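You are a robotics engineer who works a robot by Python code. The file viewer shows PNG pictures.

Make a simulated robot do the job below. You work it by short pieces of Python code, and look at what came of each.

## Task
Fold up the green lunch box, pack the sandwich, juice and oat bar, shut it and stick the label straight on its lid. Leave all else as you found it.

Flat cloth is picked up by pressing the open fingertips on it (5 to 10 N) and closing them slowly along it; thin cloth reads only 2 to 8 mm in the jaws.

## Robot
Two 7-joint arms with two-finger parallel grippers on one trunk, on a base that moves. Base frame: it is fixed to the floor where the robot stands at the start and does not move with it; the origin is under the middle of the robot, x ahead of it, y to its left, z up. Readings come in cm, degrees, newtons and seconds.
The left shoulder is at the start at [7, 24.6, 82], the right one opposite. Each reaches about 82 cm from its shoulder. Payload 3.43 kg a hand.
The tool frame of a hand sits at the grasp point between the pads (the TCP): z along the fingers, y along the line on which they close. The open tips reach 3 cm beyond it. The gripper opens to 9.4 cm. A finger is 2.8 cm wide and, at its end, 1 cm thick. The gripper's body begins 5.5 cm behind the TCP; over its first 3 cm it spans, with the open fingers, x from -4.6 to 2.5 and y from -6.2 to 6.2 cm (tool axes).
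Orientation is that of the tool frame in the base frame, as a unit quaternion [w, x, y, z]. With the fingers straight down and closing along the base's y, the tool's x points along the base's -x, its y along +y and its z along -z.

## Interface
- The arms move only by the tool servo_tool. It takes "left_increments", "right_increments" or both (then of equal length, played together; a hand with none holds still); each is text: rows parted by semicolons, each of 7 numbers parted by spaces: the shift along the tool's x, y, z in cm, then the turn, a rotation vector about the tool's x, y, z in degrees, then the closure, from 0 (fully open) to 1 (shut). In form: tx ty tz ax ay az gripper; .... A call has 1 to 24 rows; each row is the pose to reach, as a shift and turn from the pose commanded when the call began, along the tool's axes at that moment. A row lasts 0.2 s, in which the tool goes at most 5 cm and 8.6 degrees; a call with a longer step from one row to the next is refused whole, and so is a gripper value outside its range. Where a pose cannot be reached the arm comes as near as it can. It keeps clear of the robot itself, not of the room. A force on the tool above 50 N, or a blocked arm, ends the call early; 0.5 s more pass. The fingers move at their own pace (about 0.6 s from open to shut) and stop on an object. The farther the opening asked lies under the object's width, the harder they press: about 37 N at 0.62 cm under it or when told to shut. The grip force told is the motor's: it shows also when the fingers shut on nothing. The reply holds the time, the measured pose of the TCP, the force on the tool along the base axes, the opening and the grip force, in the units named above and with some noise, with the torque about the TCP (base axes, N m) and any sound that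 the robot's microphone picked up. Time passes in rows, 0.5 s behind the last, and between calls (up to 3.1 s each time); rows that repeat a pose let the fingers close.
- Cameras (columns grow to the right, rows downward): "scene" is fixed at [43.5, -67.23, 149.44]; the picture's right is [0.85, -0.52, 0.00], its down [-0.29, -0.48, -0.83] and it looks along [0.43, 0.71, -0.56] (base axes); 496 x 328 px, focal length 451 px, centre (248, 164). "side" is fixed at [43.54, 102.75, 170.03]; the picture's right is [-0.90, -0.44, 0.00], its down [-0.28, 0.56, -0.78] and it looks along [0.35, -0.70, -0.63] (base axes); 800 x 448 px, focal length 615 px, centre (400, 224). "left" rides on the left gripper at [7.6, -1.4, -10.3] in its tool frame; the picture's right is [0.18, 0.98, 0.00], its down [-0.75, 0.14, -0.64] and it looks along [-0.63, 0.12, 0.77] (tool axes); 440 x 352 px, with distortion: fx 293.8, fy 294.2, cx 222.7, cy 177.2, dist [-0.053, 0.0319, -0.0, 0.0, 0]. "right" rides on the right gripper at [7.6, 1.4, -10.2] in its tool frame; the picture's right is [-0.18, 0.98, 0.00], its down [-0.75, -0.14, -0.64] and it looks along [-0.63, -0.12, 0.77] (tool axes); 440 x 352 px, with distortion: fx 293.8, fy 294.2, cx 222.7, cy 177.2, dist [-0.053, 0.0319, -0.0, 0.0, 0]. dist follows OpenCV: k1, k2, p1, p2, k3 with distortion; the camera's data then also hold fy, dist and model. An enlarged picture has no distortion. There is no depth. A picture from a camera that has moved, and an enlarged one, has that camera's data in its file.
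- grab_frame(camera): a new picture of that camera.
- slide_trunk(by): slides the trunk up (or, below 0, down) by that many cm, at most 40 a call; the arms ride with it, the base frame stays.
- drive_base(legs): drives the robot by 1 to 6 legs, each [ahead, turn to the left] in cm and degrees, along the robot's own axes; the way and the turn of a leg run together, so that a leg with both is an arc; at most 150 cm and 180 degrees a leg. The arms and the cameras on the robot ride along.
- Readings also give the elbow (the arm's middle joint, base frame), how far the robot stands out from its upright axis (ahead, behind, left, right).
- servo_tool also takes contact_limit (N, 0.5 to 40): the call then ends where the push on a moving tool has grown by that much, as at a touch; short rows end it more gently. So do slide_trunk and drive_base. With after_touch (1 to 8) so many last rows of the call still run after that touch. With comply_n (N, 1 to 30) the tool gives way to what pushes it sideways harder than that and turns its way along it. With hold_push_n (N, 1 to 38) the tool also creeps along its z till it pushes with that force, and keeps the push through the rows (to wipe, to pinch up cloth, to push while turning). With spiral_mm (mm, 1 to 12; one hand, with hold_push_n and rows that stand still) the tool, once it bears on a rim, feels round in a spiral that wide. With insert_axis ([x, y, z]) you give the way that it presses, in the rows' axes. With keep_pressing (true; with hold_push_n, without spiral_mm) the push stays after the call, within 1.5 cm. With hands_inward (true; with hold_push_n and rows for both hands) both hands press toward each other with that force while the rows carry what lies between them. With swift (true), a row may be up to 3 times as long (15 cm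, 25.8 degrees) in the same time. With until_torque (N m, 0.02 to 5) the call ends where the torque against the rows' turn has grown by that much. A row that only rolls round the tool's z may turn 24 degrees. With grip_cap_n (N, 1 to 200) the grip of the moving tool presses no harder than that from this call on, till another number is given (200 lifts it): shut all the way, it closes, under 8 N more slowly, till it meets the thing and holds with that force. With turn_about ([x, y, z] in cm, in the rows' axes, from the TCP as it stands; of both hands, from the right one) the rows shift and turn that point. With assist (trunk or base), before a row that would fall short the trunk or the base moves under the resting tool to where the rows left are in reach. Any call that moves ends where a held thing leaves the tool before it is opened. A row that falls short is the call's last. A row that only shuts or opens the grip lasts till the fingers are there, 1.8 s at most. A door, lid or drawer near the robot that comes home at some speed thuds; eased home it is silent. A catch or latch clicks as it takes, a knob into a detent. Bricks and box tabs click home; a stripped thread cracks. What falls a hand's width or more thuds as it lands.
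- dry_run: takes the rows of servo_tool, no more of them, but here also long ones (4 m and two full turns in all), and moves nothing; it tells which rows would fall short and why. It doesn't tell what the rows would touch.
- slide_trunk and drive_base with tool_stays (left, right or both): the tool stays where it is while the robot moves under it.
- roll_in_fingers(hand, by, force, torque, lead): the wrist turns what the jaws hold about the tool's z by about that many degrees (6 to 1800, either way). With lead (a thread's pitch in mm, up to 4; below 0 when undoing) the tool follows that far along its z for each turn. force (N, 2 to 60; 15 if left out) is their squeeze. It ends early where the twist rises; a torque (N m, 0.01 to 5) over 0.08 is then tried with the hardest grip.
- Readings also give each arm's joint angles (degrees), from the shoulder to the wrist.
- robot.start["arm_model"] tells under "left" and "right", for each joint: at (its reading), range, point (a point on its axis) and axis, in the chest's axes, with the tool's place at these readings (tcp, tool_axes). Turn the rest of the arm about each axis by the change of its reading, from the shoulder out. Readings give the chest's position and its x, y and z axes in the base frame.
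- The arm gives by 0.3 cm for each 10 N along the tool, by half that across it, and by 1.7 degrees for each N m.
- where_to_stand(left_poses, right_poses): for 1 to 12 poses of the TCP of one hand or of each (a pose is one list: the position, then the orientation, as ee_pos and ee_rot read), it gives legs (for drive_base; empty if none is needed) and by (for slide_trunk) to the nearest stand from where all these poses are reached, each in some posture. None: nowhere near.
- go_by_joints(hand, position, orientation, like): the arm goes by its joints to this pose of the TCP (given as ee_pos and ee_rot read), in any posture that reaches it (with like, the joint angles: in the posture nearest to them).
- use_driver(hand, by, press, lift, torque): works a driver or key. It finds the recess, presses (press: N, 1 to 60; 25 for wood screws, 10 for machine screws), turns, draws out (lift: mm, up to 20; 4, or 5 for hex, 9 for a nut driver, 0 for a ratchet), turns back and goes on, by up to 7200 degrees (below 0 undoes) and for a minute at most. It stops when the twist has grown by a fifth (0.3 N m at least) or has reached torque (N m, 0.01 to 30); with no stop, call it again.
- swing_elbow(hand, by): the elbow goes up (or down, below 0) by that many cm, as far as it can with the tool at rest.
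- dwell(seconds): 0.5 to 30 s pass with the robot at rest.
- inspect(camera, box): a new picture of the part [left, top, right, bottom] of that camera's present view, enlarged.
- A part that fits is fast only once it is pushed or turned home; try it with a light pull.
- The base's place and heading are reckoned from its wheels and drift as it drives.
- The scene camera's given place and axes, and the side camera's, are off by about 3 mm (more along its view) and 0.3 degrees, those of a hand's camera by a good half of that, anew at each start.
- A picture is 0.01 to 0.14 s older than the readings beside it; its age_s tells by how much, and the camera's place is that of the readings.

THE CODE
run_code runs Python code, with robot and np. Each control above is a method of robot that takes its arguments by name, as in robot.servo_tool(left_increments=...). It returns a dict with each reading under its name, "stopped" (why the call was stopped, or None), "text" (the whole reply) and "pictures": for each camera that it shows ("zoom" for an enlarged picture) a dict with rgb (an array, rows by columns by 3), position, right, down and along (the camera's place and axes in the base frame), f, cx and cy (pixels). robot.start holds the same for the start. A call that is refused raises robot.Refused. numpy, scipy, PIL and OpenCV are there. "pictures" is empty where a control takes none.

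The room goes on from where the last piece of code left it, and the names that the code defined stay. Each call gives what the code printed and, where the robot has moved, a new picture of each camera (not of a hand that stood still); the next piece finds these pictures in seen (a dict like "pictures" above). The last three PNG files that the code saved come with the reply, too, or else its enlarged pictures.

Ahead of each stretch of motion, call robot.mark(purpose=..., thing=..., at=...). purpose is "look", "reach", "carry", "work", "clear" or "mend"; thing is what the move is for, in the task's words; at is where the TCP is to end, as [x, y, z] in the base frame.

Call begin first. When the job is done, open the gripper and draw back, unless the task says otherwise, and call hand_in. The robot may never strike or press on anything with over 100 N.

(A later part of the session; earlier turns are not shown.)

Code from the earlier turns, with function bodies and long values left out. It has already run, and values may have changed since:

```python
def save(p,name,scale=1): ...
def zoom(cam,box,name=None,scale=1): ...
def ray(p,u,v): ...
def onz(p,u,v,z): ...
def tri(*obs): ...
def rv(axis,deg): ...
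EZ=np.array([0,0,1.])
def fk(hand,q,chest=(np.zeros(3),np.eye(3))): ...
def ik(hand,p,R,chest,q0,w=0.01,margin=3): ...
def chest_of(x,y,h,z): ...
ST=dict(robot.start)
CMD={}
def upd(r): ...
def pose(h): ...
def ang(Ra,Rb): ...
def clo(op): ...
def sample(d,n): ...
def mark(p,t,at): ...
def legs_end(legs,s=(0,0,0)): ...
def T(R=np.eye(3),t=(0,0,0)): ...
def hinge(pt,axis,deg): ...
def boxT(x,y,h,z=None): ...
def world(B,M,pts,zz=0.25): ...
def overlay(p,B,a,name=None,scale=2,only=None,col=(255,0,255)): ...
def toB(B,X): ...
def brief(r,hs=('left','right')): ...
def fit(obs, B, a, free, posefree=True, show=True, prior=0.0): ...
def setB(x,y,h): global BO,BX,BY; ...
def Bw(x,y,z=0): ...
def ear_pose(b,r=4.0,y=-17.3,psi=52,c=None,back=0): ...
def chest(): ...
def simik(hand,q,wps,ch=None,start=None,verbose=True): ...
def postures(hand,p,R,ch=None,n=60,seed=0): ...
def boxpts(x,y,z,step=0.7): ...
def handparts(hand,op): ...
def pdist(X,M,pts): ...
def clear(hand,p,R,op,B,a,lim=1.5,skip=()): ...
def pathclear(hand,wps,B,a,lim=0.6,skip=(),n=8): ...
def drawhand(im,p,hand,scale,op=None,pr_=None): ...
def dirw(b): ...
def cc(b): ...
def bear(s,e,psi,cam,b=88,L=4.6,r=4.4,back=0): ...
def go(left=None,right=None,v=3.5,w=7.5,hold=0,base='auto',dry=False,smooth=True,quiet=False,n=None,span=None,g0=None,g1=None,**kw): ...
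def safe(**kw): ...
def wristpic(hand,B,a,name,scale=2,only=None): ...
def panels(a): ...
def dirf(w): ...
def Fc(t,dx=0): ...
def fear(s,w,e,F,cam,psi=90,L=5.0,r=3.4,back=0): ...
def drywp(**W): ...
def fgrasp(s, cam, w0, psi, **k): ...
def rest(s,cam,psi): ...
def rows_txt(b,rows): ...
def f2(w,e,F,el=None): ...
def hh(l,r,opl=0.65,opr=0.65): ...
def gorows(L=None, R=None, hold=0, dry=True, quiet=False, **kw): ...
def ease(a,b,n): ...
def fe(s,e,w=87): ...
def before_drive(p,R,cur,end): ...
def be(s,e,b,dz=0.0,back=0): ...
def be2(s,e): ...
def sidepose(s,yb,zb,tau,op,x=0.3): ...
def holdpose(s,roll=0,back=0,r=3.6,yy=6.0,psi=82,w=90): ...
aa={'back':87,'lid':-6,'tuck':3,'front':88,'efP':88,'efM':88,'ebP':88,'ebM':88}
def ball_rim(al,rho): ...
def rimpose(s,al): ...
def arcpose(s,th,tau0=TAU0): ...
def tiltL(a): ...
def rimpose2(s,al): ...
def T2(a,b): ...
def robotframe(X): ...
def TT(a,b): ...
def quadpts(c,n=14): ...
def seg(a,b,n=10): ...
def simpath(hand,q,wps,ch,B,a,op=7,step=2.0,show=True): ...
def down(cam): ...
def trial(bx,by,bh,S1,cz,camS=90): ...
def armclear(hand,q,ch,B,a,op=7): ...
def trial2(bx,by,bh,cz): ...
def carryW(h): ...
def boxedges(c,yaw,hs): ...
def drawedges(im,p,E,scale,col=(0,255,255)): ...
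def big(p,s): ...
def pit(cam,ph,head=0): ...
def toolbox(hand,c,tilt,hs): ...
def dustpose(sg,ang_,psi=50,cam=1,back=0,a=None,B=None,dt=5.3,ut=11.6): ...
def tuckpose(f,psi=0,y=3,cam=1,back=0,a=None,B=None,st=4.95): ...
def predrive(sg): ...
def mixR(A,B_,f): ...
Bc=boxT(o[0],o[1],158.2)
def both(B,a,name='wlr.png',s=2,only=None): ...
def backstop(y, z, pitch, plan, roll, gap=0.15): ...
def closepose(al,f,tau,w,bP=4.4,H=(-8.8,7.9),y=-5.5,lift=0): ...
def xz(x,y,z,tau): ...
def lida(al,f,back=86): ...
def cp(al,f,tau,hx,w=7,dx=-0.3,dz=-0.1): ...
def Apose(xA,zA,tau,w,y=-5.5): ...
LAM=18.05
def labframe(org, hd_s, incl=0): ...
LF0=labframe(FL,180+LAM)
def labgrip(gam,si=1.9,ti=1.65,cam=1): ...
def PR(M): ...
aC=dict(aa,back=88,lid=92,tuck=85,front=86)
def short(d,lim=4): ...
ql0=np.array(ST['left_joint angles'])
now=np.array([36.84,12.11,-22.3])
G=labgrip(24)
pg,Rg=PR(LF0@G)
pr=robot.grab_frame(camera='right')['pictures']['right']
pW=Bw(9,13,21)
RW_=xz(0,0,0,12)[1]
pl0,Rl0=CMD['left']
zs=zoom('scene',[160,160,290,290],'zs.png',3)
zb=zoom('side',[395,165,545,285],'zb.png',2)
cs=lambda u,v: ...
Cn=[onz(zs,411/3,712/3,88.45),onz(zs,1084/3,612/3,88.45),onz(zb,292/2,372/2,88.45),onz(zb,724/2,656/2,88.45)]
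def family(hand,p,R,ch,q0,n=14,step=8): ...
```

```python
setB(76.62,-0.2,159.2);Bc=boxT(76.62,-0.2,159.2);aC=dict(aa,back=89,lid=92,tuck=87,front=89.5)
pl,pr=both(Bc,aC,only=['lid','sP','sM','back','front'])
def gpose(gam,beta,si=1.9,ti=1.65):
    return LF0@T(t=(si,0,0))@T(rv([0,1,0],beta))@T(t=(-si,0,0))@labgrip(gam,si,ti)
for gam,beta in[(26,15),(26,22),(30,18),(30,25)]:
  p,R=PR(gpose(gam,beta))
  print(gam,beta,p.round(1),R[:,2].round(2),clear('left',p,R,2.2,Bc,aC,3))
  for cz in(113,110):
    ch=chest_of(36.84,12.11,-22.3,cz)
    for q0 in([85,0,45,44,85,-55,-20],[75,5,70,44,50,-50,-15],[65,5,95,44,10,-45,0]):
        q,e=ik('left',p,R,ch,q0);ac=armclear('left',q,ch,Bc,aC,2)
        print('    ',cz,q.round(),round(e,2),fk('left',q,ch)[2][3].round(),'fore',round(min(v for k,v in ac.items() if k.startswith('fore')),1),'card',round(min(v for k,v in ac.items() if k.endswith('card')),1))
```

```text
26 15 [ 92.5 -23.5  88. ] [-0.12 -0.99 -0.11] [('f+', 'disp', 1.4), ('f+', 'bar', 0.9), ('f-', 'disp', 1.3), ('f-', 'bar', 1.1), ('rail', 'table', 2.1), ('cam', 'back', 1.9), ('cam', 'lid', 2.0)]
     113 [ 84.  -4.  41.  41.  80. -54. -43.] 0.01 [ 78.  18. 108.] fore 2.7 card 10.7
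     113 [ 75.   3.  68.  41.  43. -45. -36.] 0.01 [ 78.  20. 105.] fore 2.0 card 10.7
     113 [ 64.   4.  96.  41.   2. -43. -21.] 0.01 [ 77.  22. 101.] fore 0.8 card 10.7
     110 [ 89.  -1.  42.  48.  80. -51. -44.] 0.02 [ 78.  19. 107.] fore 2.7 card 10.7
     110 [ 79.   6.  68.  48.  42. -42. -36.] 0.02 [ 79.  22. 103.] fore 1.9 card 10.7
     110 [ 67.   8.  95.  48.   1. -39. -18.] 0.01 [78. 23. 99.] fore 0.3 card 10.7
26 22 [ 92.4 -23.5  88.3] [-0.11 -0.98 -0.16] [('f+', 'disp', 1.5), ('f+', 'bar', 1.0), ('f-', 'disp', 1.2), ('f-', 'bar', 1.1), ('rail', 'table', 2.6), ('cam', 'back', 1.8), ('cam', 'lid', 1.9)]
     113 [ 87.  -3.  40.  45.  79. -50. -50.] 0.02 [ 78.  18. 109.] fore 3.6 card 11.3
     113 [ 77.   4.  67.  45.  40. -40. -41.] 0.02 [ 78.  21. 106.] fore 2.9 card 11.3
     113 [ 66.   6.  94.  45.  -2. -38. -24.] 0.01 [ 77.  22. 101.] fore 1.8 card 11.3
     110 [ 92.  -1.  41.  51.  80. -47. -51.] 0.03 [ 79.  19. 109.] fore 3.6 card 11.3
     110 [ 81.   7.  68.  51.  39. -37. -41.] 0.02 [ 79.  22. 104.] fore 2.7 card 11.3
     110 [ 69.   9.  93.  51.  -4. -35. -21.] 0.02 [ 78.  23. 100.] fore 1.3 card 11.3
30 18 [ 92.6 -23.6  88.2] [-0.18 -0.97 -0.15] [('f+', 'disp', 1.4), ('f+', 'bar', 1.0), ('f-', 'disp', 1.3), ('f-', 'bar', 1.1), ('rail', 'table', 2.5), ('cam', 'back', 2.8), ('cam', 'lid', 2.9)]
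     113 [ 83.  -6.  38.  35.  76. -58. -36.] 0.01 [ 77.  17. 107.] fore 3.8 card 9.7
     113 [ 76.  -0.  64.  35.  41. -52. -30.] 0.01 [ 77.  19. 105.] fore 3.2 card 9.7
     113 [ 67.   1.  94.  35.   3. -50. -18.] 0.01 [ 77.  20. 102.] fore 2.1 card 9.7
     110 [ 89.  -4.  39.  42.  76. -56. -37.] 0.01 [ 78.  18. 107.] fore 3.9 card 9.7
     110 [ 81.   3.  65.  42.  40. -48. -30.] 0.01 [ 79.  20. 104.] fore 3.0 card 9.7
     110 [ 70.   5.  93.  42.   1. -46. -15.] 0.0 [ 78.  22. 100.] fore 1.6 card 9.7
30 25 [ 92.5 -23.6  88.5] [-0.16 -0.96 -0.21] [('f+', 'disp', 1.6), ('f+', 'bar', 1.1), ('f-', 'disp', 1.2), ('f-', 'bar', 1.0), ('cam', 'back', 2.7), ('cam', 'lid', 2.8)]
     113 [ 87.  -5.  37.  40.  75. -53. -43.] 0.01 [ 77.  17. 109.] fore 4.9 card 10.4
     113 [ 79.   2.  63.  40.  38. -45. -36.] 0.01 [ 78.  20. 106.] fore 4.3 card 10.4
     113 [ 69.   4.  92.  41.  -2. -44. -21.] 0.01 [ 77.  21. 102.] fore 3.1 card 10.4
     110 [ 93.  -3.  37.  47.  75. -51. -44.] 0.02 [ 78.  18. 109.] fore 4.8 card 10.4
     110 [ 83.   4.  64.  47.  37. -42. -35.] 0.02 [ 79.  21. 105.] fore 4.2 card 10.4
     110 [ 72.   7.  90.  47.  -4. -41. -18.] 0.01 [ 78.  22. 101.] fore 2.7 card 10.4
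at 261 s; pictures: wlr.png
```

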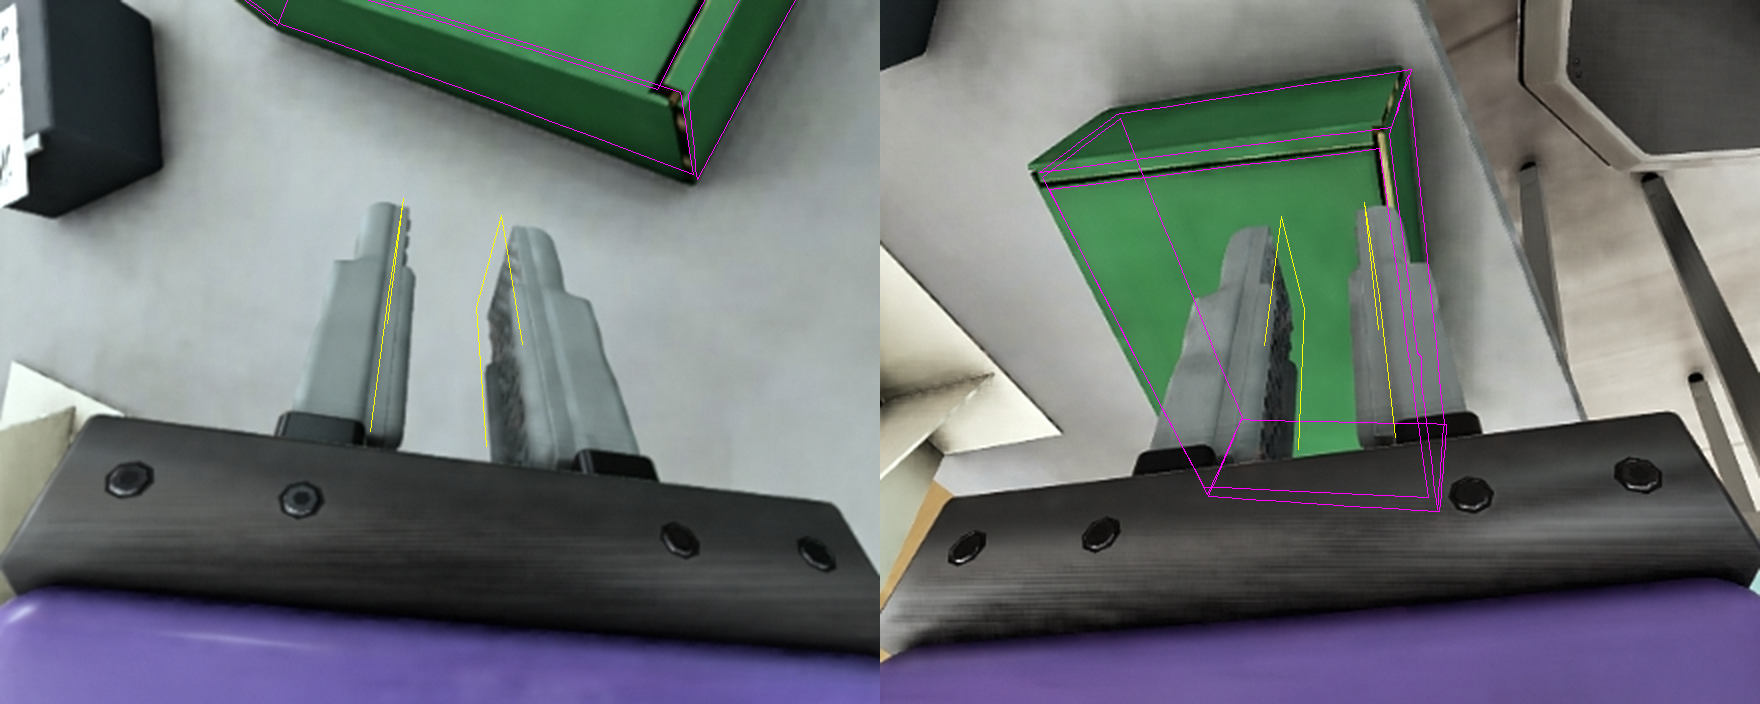

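```python
setB(76.85,-0.29,159.2);Bc=boxT(76.85,-0.29,159.2)
FL=np.array([92.39,-23.9,87.82])+[-0.2,-0.2,-0.45];LF0=labframe(FL,180+LAM)
GAM,BETA=30,20
def gpose(beta=BETA,sp=2.9,si=1.95,ti=1.5,LF=None):
    return (LF0 if LF is None else LF)@T(t=(sp,0,0))@T(rv([0,1,0],beta))@T(t=(-sp,0,0))@labgrip(GAM,si,ti)
pg,Rg=PR(gpose());pk=pg-Rg[:,2]*6+EZ*3.0
mark('reach','label',pk)
r=upd(robot.slide_trunk(by=-10,tool_stays='both'));CMD.clear();brief(r);print(r['chest position'])
pl0,Rl0=pose('left')
WL=[(np.array([96.5,-6,95.]),mixR(Rl0,Rg,0.6),clo(2.8)),(pk,Rg,clo(2.8))]
q=simpath('left',ST['left_joint angles'],WL,chest(),Bc,aC,op=2.8,step=1.2)
q=simpath('left',q,[(pg-Rg[:,2]*3-EZ*0.4,Rg),(pg-EZ*0.4,Rg)],chest(),Bc,aC,op=2.8,step=1.2)
```

```text
left p [96.79  4.87 94.18] F [-0.9 -0.9  0.4] M [-0.02 -0.04 -0.01] op 2.43 gf 0.1 q [  93.   27.   72.   47.    9. -117.   65.]
  right p [ 63.56  -9.28 101.22] F [-0.8  0.3  0.3] M [-0.02 -0.02  0.02] op 2.04 gf 0.0 q [  99.   45.  100.  139.  -46. -119.   44.]
  t 263.0 stopped None ['stops so far: 1']
[36.76, 11.95, 111.75]
   q [ 69.  20.  99.  61. -12. -43.  -8.] elb [ 80.  29. 102.] err 0.0 margin (43, 2) {'hand-back': (3.9, array([ 94., -18.,  93.])), 'hand-lid': (3.9, array([ 94., -18.,  93.]))}
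   q [ 65.   4. 101.  40. -10. -48. -14.] elb [ 77.  21. 100.] err 0.0 margin (27, 2) {'fore-back': (1.7, array([ 93., -23.,  88.])), 'fore-lid': (1.6, array([ 93., -23.,  88.])), 'fore-duM': (2.0, array([ 93., -21.,  89.])), 'fore-sM': (2.0, array([ 93., -21.,  89.])), 'fore-iM': (2.0, array([ 93., -21.,  89.])), 'hand-back': (2.3, array([ 93., -21.,  89.])), 'hand-lid': (2.4, array([ 93., -21.,  89.])), 'hand-disp': (1.4, array([ 93., -24.,  88.]))}
at 263 s; pictures: scene, side
```

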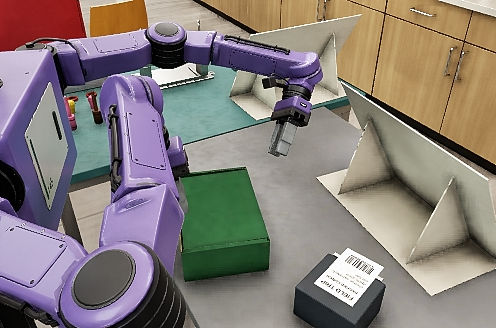

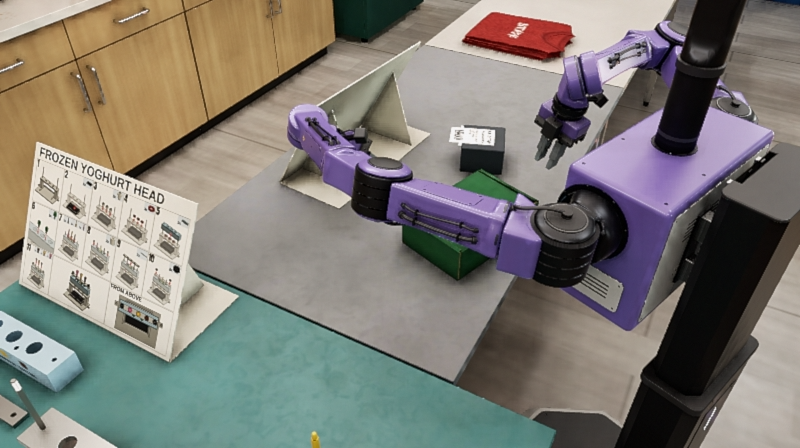

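```python
r=safe(left=WL,v=3.5)
print(ST['left_elbow'])
def labedges(LF):
    W_=lambda s,t,n=0:(LF@[s,t,n,1])[:3]
    c=[W_(0,0),W_(0,7.58),W_(11.4,7.58),W_(11.4,0)];E=[(c[i],c[(i+1)%4]) for i in range(4)]
    b=[W_(2.4,-1.3,-0.05),W_(2.4,8.9,-0.05),W_(3.1,8.9,-0.05),W_(3.1,-1.3,-0.05)];return E+[(b[i],b[(i+1)%4]) for i in range(4)]
pl=robot.grab_frame(camera='left')['pictures']['left']
im=big(pl,3);drawedges(im,pl,labedges(LF0),3,(255,0,255));drawhand(im,pl,'left',3);im.save('wl.png')
def fingeredges(hand,op=None):
    p,R=pose(hand);op=ST[hand+'_opening'] if op is None else op;E=[]
    for sg in(1,-1):
        c=[p+R@[x,sg*op/2,z] for x,z in[(-1.4,0.5),(-1.4,3),(1.4,3),(1.4,0.5)]];E+=[(c[i],c[(i+1)%4]) for i in range(4)]
    return E
DF=np.array([0.2,0.2,0.45])
zs=zoom('scene',[320,205,410,295]);im=big(zs,3);drawedges(im,zs,[(a+DF,b+DF) for a,b in labedges(LF0)],3,(255,0,255));drawedges(im,zs,[(a+DF,b+DF) for a,b in fingeredges('left')],3,(255,255,0));im.save('zs.png')
zb=zoom('side',[425,105,515,175]);im=big(zb,2);drawedges(im,zb,[(a+DF,b+DF) for a,b in labedges(LF0)],2,(255,0,255));drawedges(im,zb,[(a+DF,b+DF) for a,b in fingeredges('left')],2,(255,255,0));im.save('zb.png')
```

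```text
dry 10 every row is in reach
  left p [ 93.88 -17.62  92.7 ] F [-0.8 -0.7  0.2] M [ 0.   -0.02  0.  ] op 2.85 gf 0.1 q [ 69.  20.  98.  61. -12. -42.  -8.]
  right p [ 63.56  -9.26 101.19] F [ 0.   0.  -1.1] M [ 0.01  0.01 -0.01] op 2.04 gf 0.1 q [  99.   45.  100.  139.  -45. -119.   44.]
  t 265.5 stopped None ['stops so far: 1']
  err left [0.23 0.12 0.05] 0.5 rows 10
[79.8, 28.83, 102.12]
at 266 s; pictures: scene, left, side, wl.png, zs.png, zb.png
```

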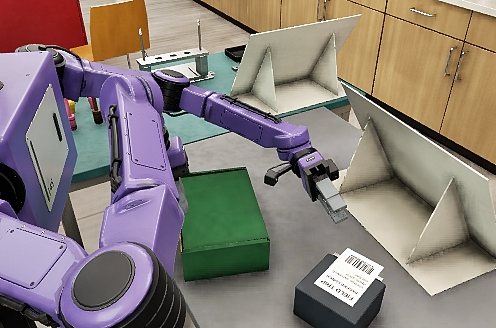

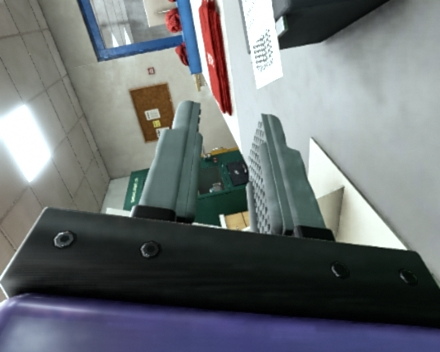

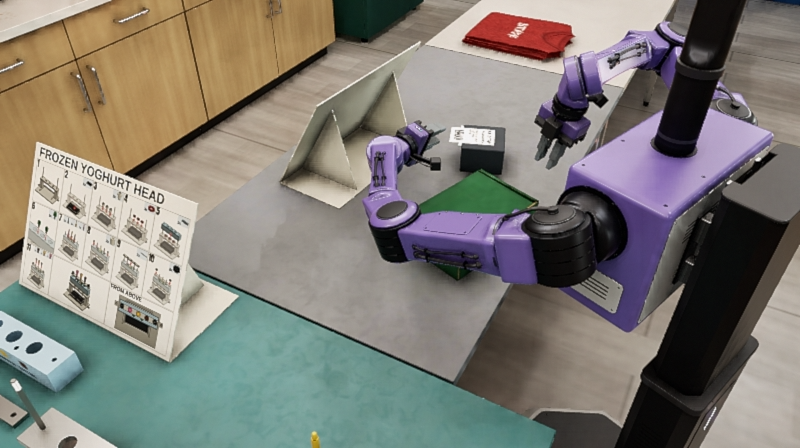

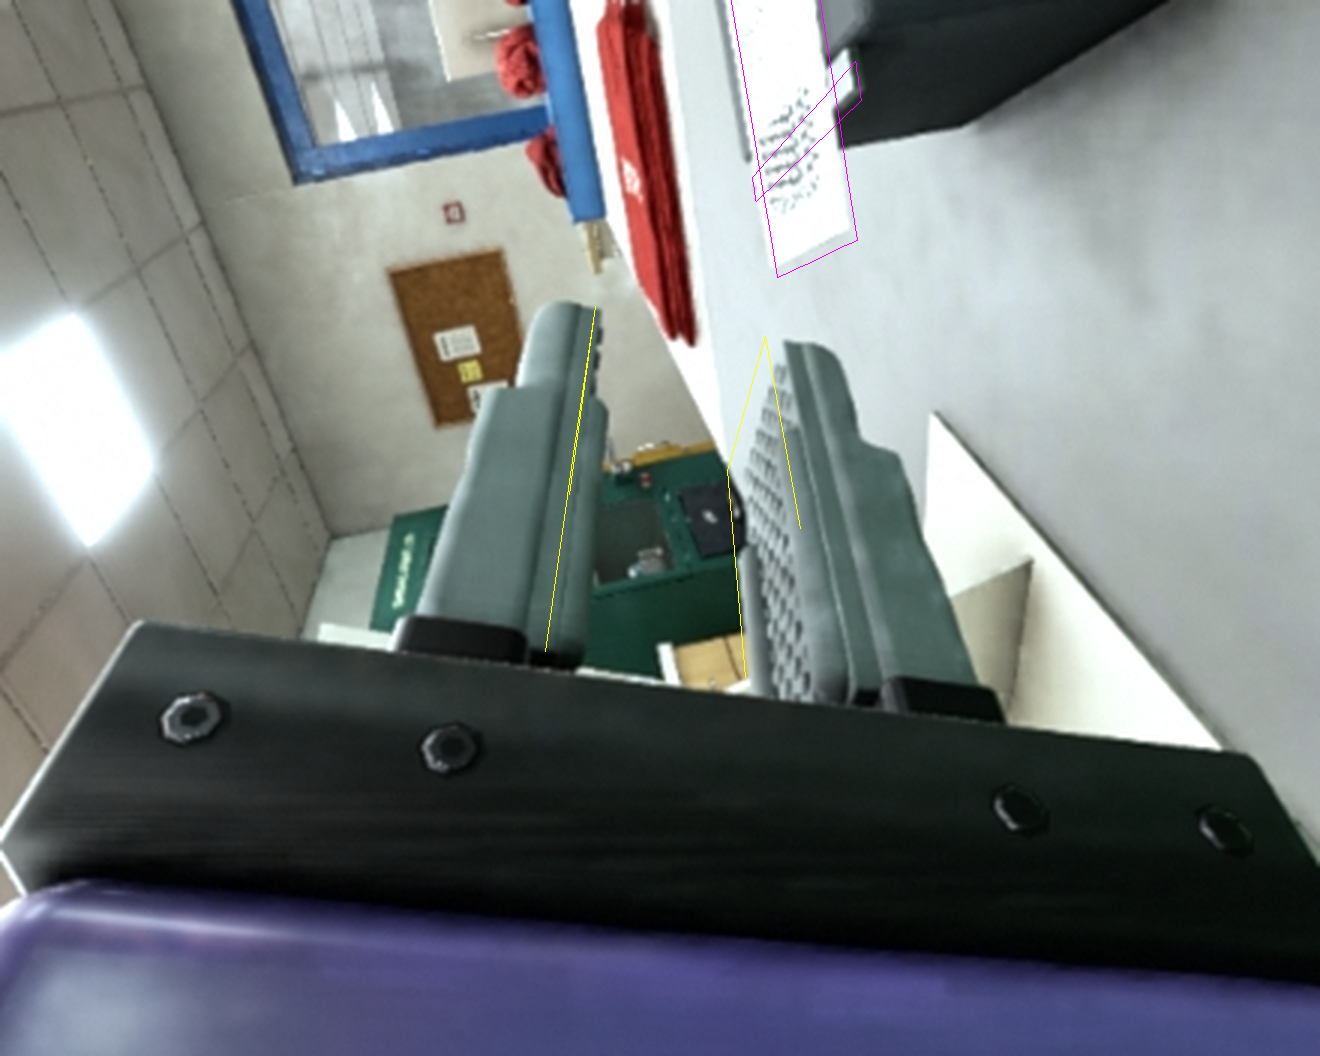

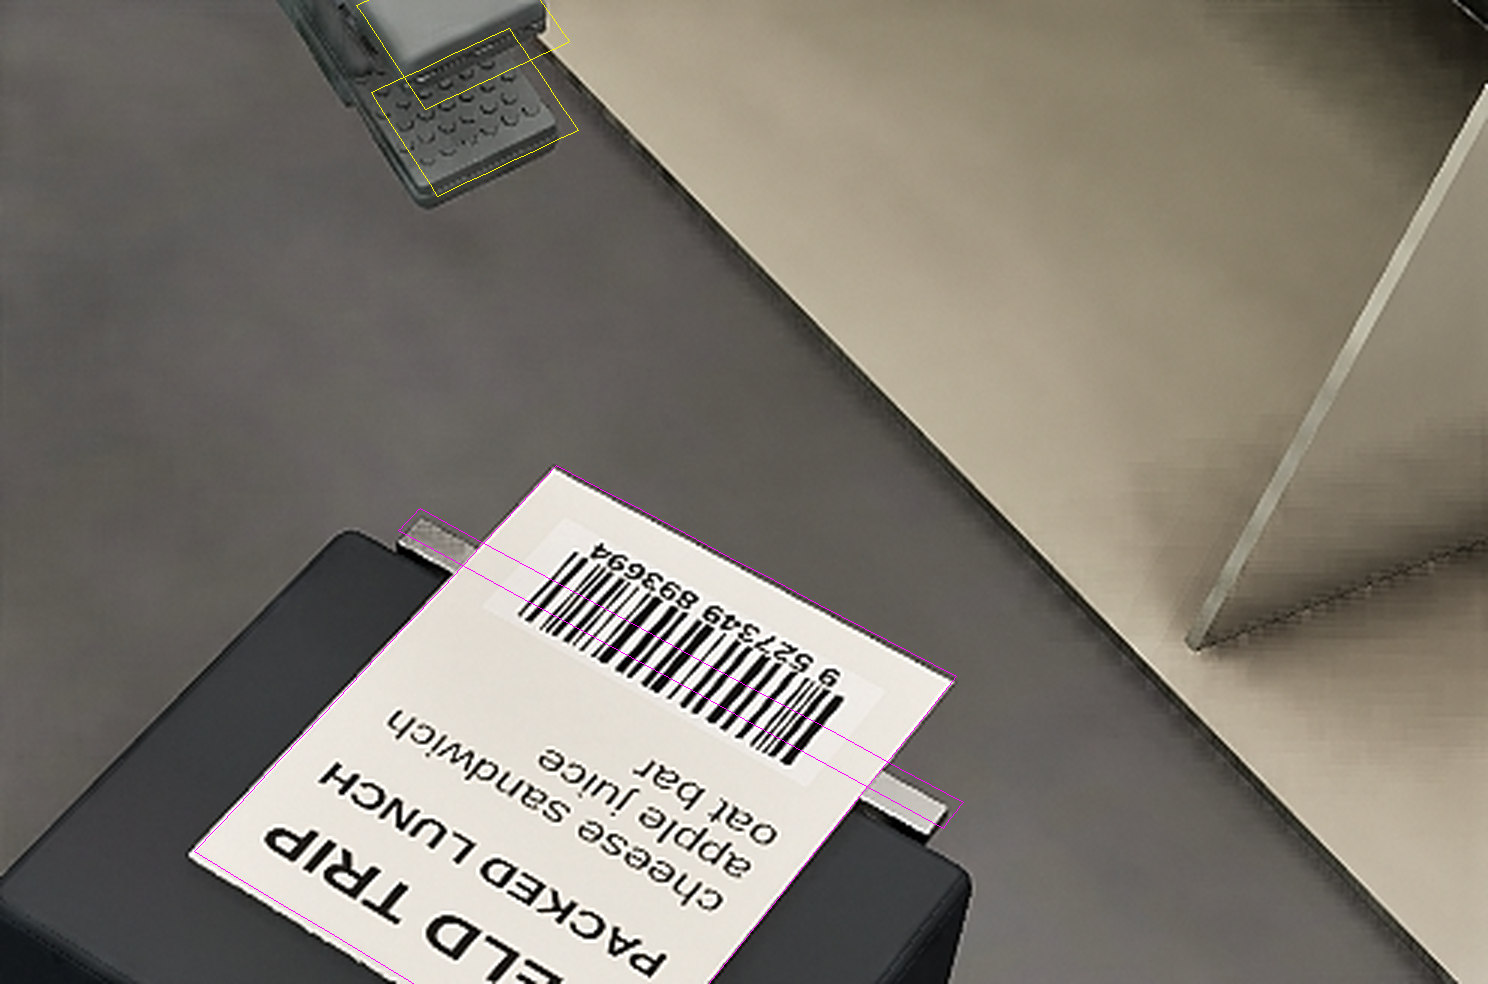

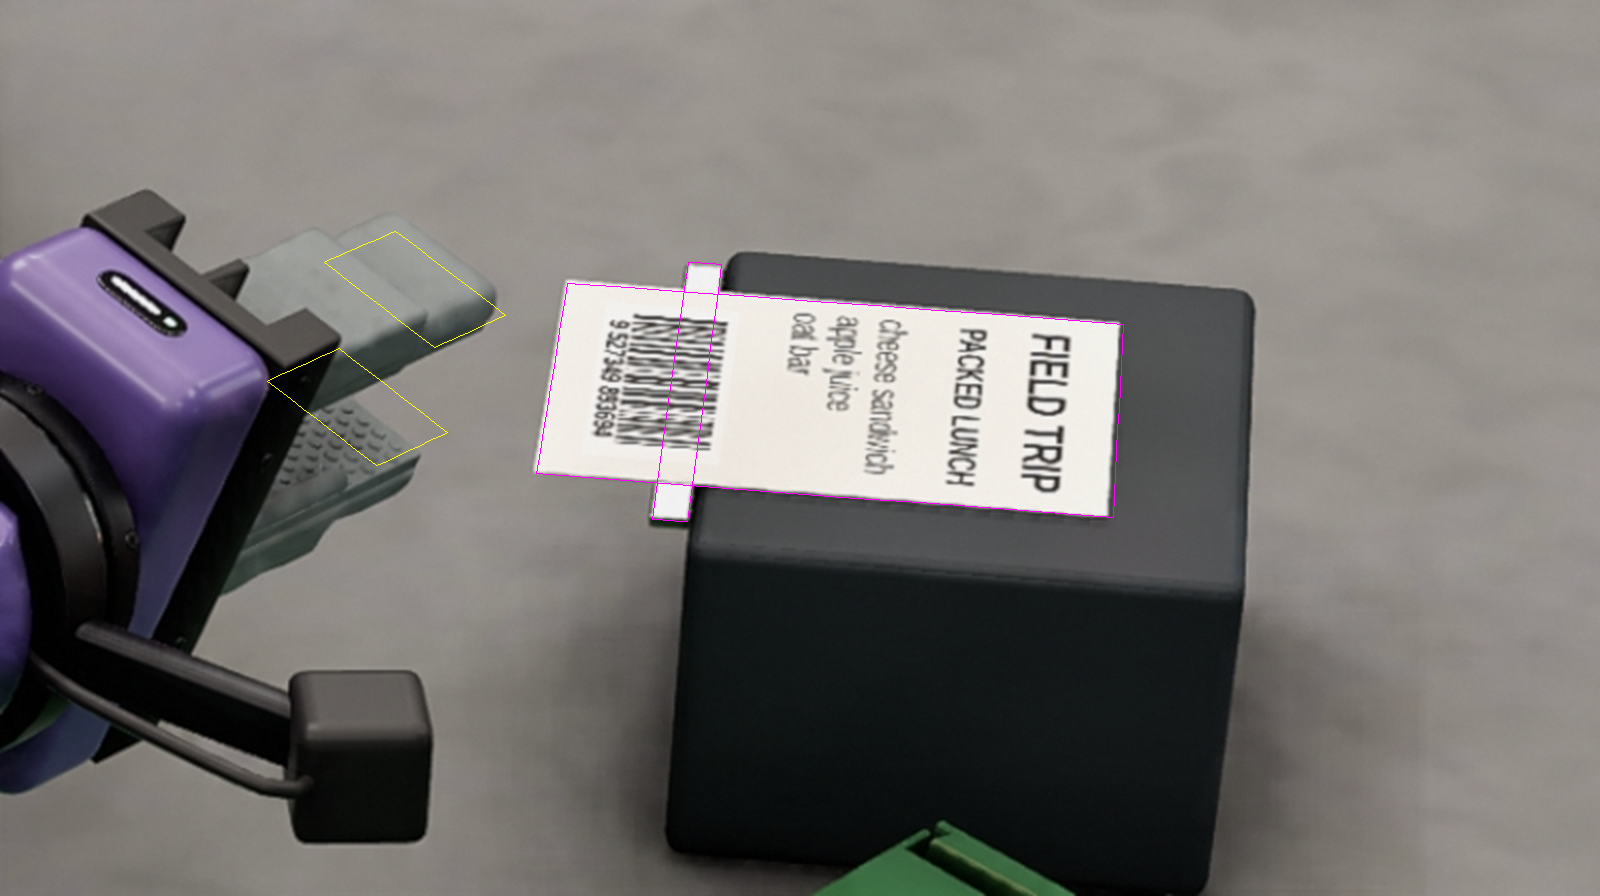

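```python
X,res=tri((zb,419/2,451/2),(zs,423/3,187/3));p,R=pose('left');op=ST['left_opening']
cands=[p+R@[1.4,sg*op/2,3]+DF for sg in(1,-1)];m=min(cands,key=lambda c:c[2])
print(X,res,m,X-m,'in label axes',LF0[:3,:3].T@(X-m),'tool axes',R.T@(X-m))
# label corners from the hand camera, on the plane of the label
for u,v,st in[(849,229,(0,0)),(773,264,(0,7.58))]:
    o,d=ray(pl,u/3,v/3);Y=(LF0@[*st,0,1])[:3];e=o+d*((Y-o)@d)-Y;print('hand cam offset (s,t,n)',(LF0[:3,:3].T@e).round(2),'ray',(LF0[:3,:3].T@d).round(2))
```

```text
[ 93.   -19.28  90.61] [0.1, 0.1] [ 92.72 -19.85  90.86] [ 0.28  0.57 -0.25] in label axes [-0.44 -0.46 -0.25] tool axes [-0.05  0.39 -0.56]
hand cam offset (s,t,n) [0.25 0.02 0.14] ray [ 0.09  0.95 -0.31]
hand cam offset (s,t,n) [ 0.41 -0.01  0.07] ray [ 0.07  0.97 -0.23]
at 266 s; pictures: none, as the robot has not moved
```

```python
LF0=LF0@T(t=(0.3,0.3,0.1));DF=DF-LF0[:3,:3]@[0.3,0.3,0.1];TE=np.array([0.2,0.12,0.0])
pg,Rg=PR(gpose());pg=pg-TE
mark('reach','label',pg)
r=safe(left=[(pg-Rg[:,2]*3.3+EZ*0.1,Rg,clo(2.8)),(pg-Rg[:,2]*1.6-EZ*0.45,Rg,clo(2.8)),(pg-EZ*0.45,Rg,clo(2.8))],v=1.8,base='cmd')
def labpics(LF=None,sbox=[320,215,410,305],bbox=[425,105,515,175]):
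    global pl,zs,zb
    E=labedges(LF) if LF is not None else []
    pl=robot.grab_frame(camera='left')['pictures']['left']
    im=big(pl,2.5);drawedges(im,pl,E,2.5,(255,0,255));im.save('wl.png')
    zs=zoom('scene',sbox);im=big(zs,2.5);drawedges(im,zs,[(a+DF,b+DF) for a,b in fingeredges('left')],2.5,(255,255,0));im.save('zs.png')
    zb=zoom('side',bbox);im=big(zb,1.6);drawedges(im,zb,[(a+DF,b+DF) for a,b in fingeredges('left')],1.6,(255,255,0));im.save('zb.png')
labpics(LF0);print(ST['left_elbow'])
```

```text
dry 6 every row is in reach
  left p [ 92.22 -24.    88.21] F [-0.4 -0.3  0.4] M [-0.04  0.    0.03] op 2.85 gf 0.0 q [ 66.   3.  99.  39.  -9. -47. -14.]
  right p [ 63.56  -9.27 101.18] F [ 0.3 -0.6  0.1] M [-0.02  0.01 -0.01] op 2.04 gf 0.1 q [  99.   45.  100.  139.  -45. -119.   44.]
  t 267.4 stopped None ['stops so far: 1']
  err left [ 0.03  0.05 -0.06] 0.3 rows 6
[76.55, 20.63, 100.18]
at 267 s; pictures: scene, left, side, wl.png, zs.png, zb.png
```

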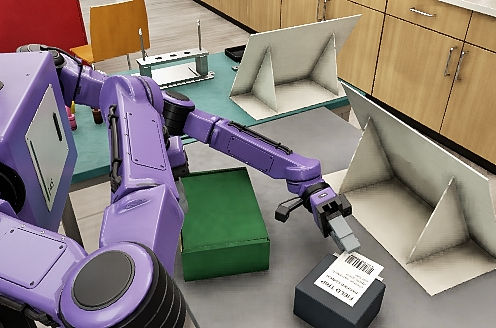

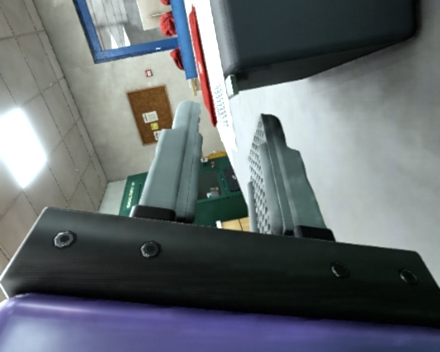

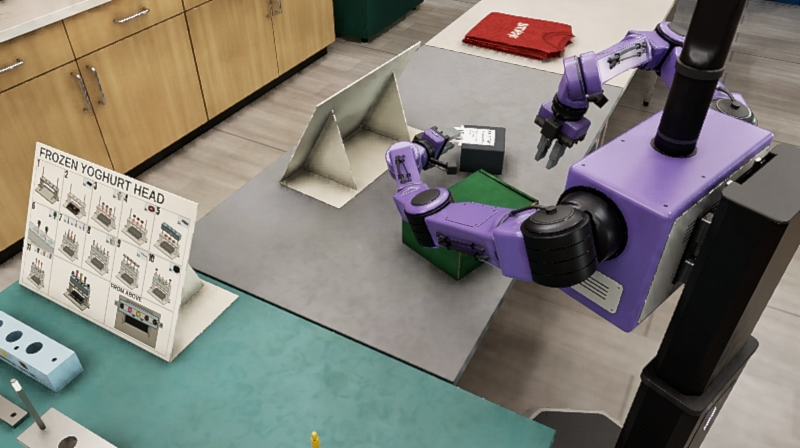

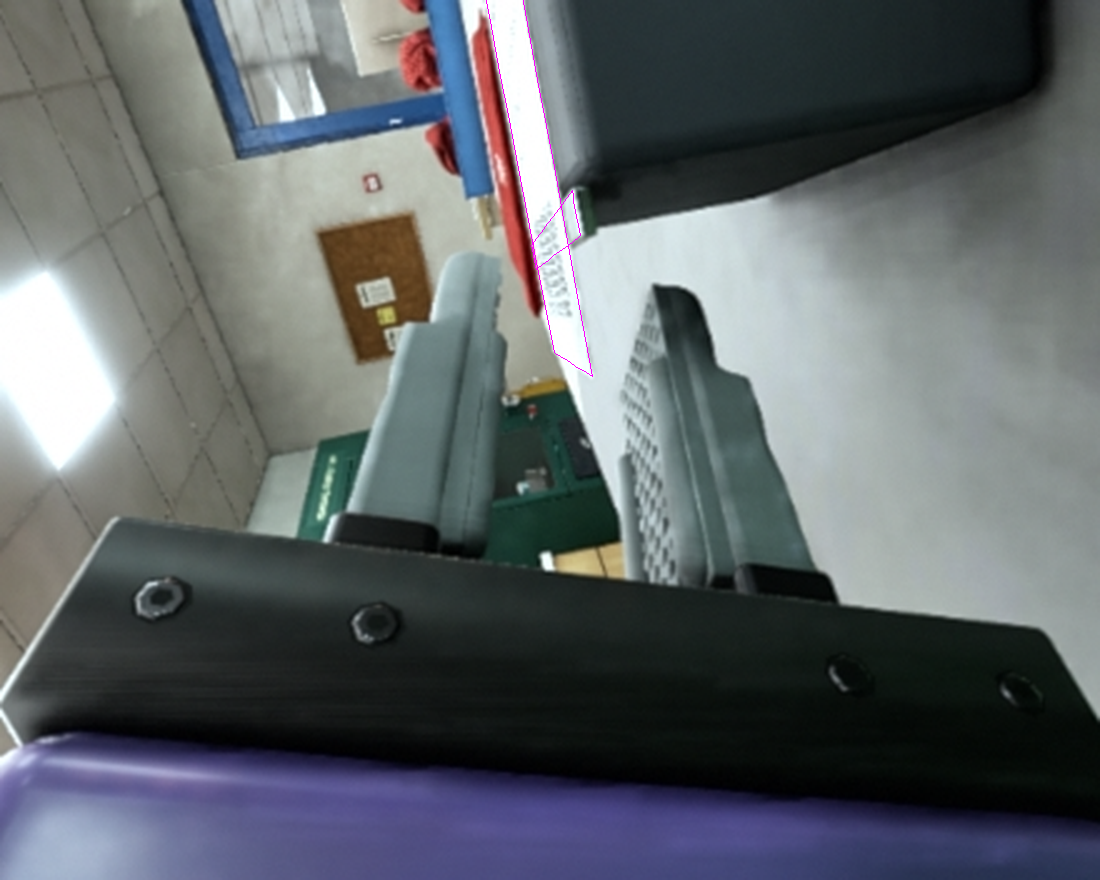

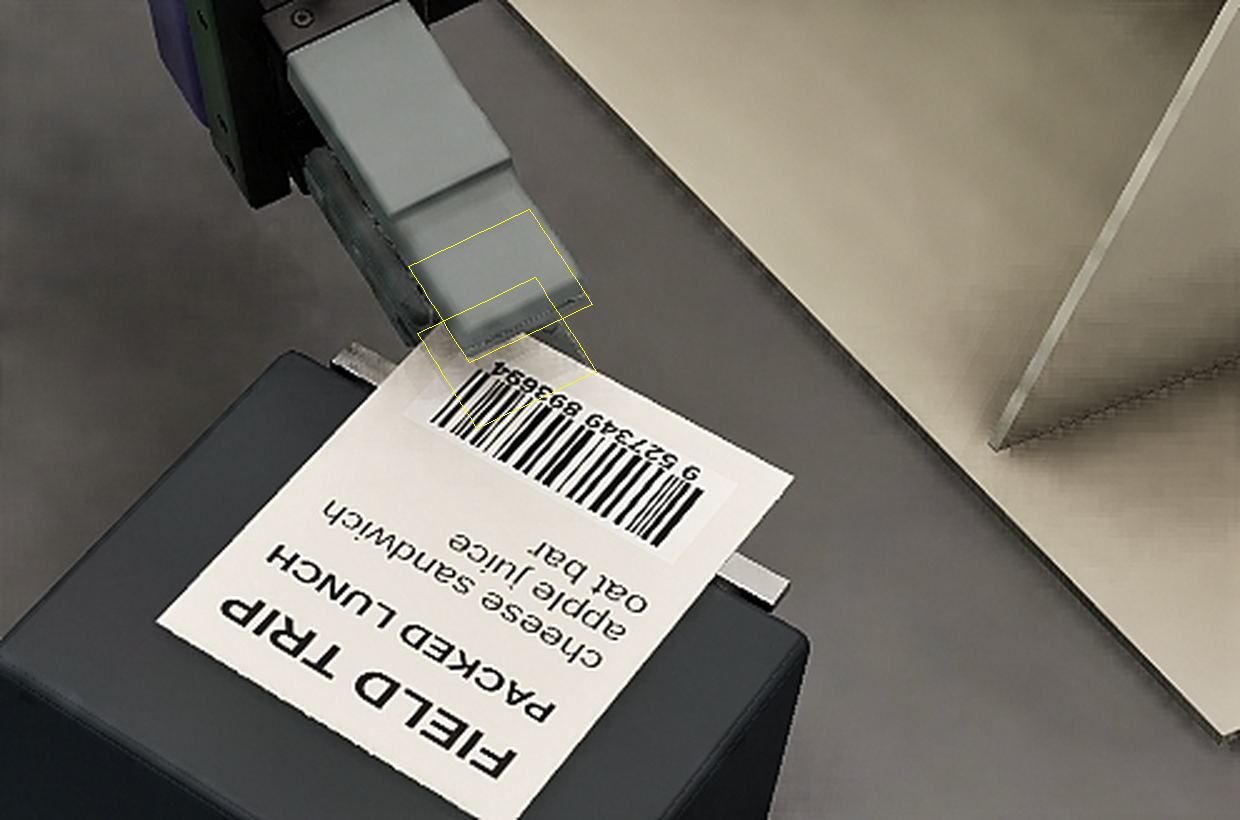

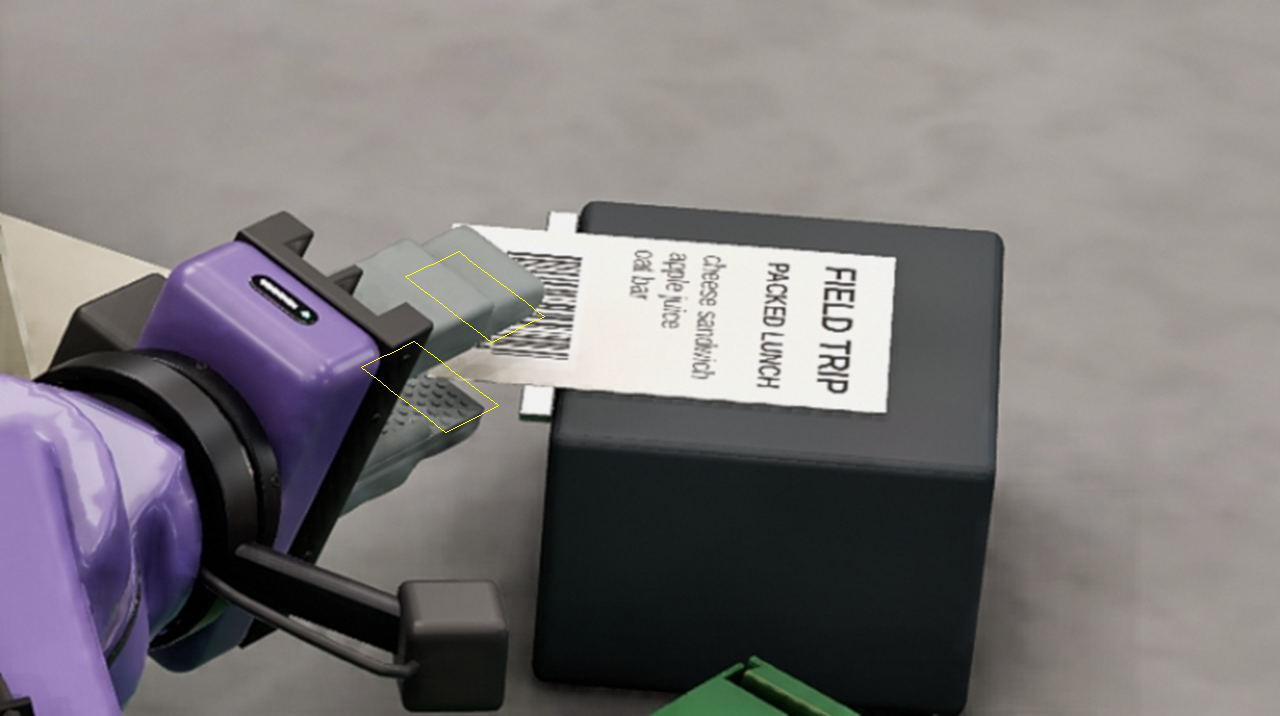

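```python
mark('work','label',PR(gpose(45,6.5))[0])
r=gorows([(pg,Rg,clo(2.0)),(pg,Rg,clo(1.2)),(pg,Rg,1.0),(pg,Rg,1.0)],None)
def gp(b,sp):
    p,R=PR(gpose(b,sp));return (p-TE,R,1.0)
r=safe(left=[gp(30,3.5),gp(40,4.8),gp(45,6.5)],v=0.7,w=4,base='cmd',contact_limit=7)
labpics(None,sbox=[315,200,415,305],bbox=[420,90,520,175])
```

```text
left p [ 92.25 -24.04  88.98] F [0.  0.3 7.2] M [-0.44  0.68  0.  ] op 0.28 gf 36.8 q [ 66.   3. 100.  40.  -8. -47. -14.]
  right p [ 63.57  -9.33 101.14] F [-0.6 -0.6 -1. ] M [-0.02  0.04  0.04] op 2.04 gf 0.1 q [  99.   45.  100.  139.  -46. -119.   44.]
  t 268.8 stopped None ['left_mean force: [0.13, -0.03, 3.42]', 'right_mean force: [0.23, 0.05, 0.14]', 'stops so far: 1']
  err left [0.06 0.01 0.26] 1.7 rows 4
dry 9 every row is in reach
  left p [ 90.54 -24.56  92.97] F [ 1.1 -0.6  7.7] M [-0.49  0.59  0.08] op 0.49 gf 36.7 q [ 80.  11.  84.  61. -24. -25. -14.]
  right p [ 63.57  -9.32 101.16] F [ 0.3  0.8 -0.3] M [-0.03 -0.01  0.  ] op 2.04 gf 0.1 q [  99.   45.  100.  139.  -45. -119.   44.]
  t 271.6 stopped None ['stops so far: 1']
  err left [0.16 0.08 0.36] 1.4 rows 9
at 272 s; pictures: scene, left, side, wl.png, zs.png, zb.png
```

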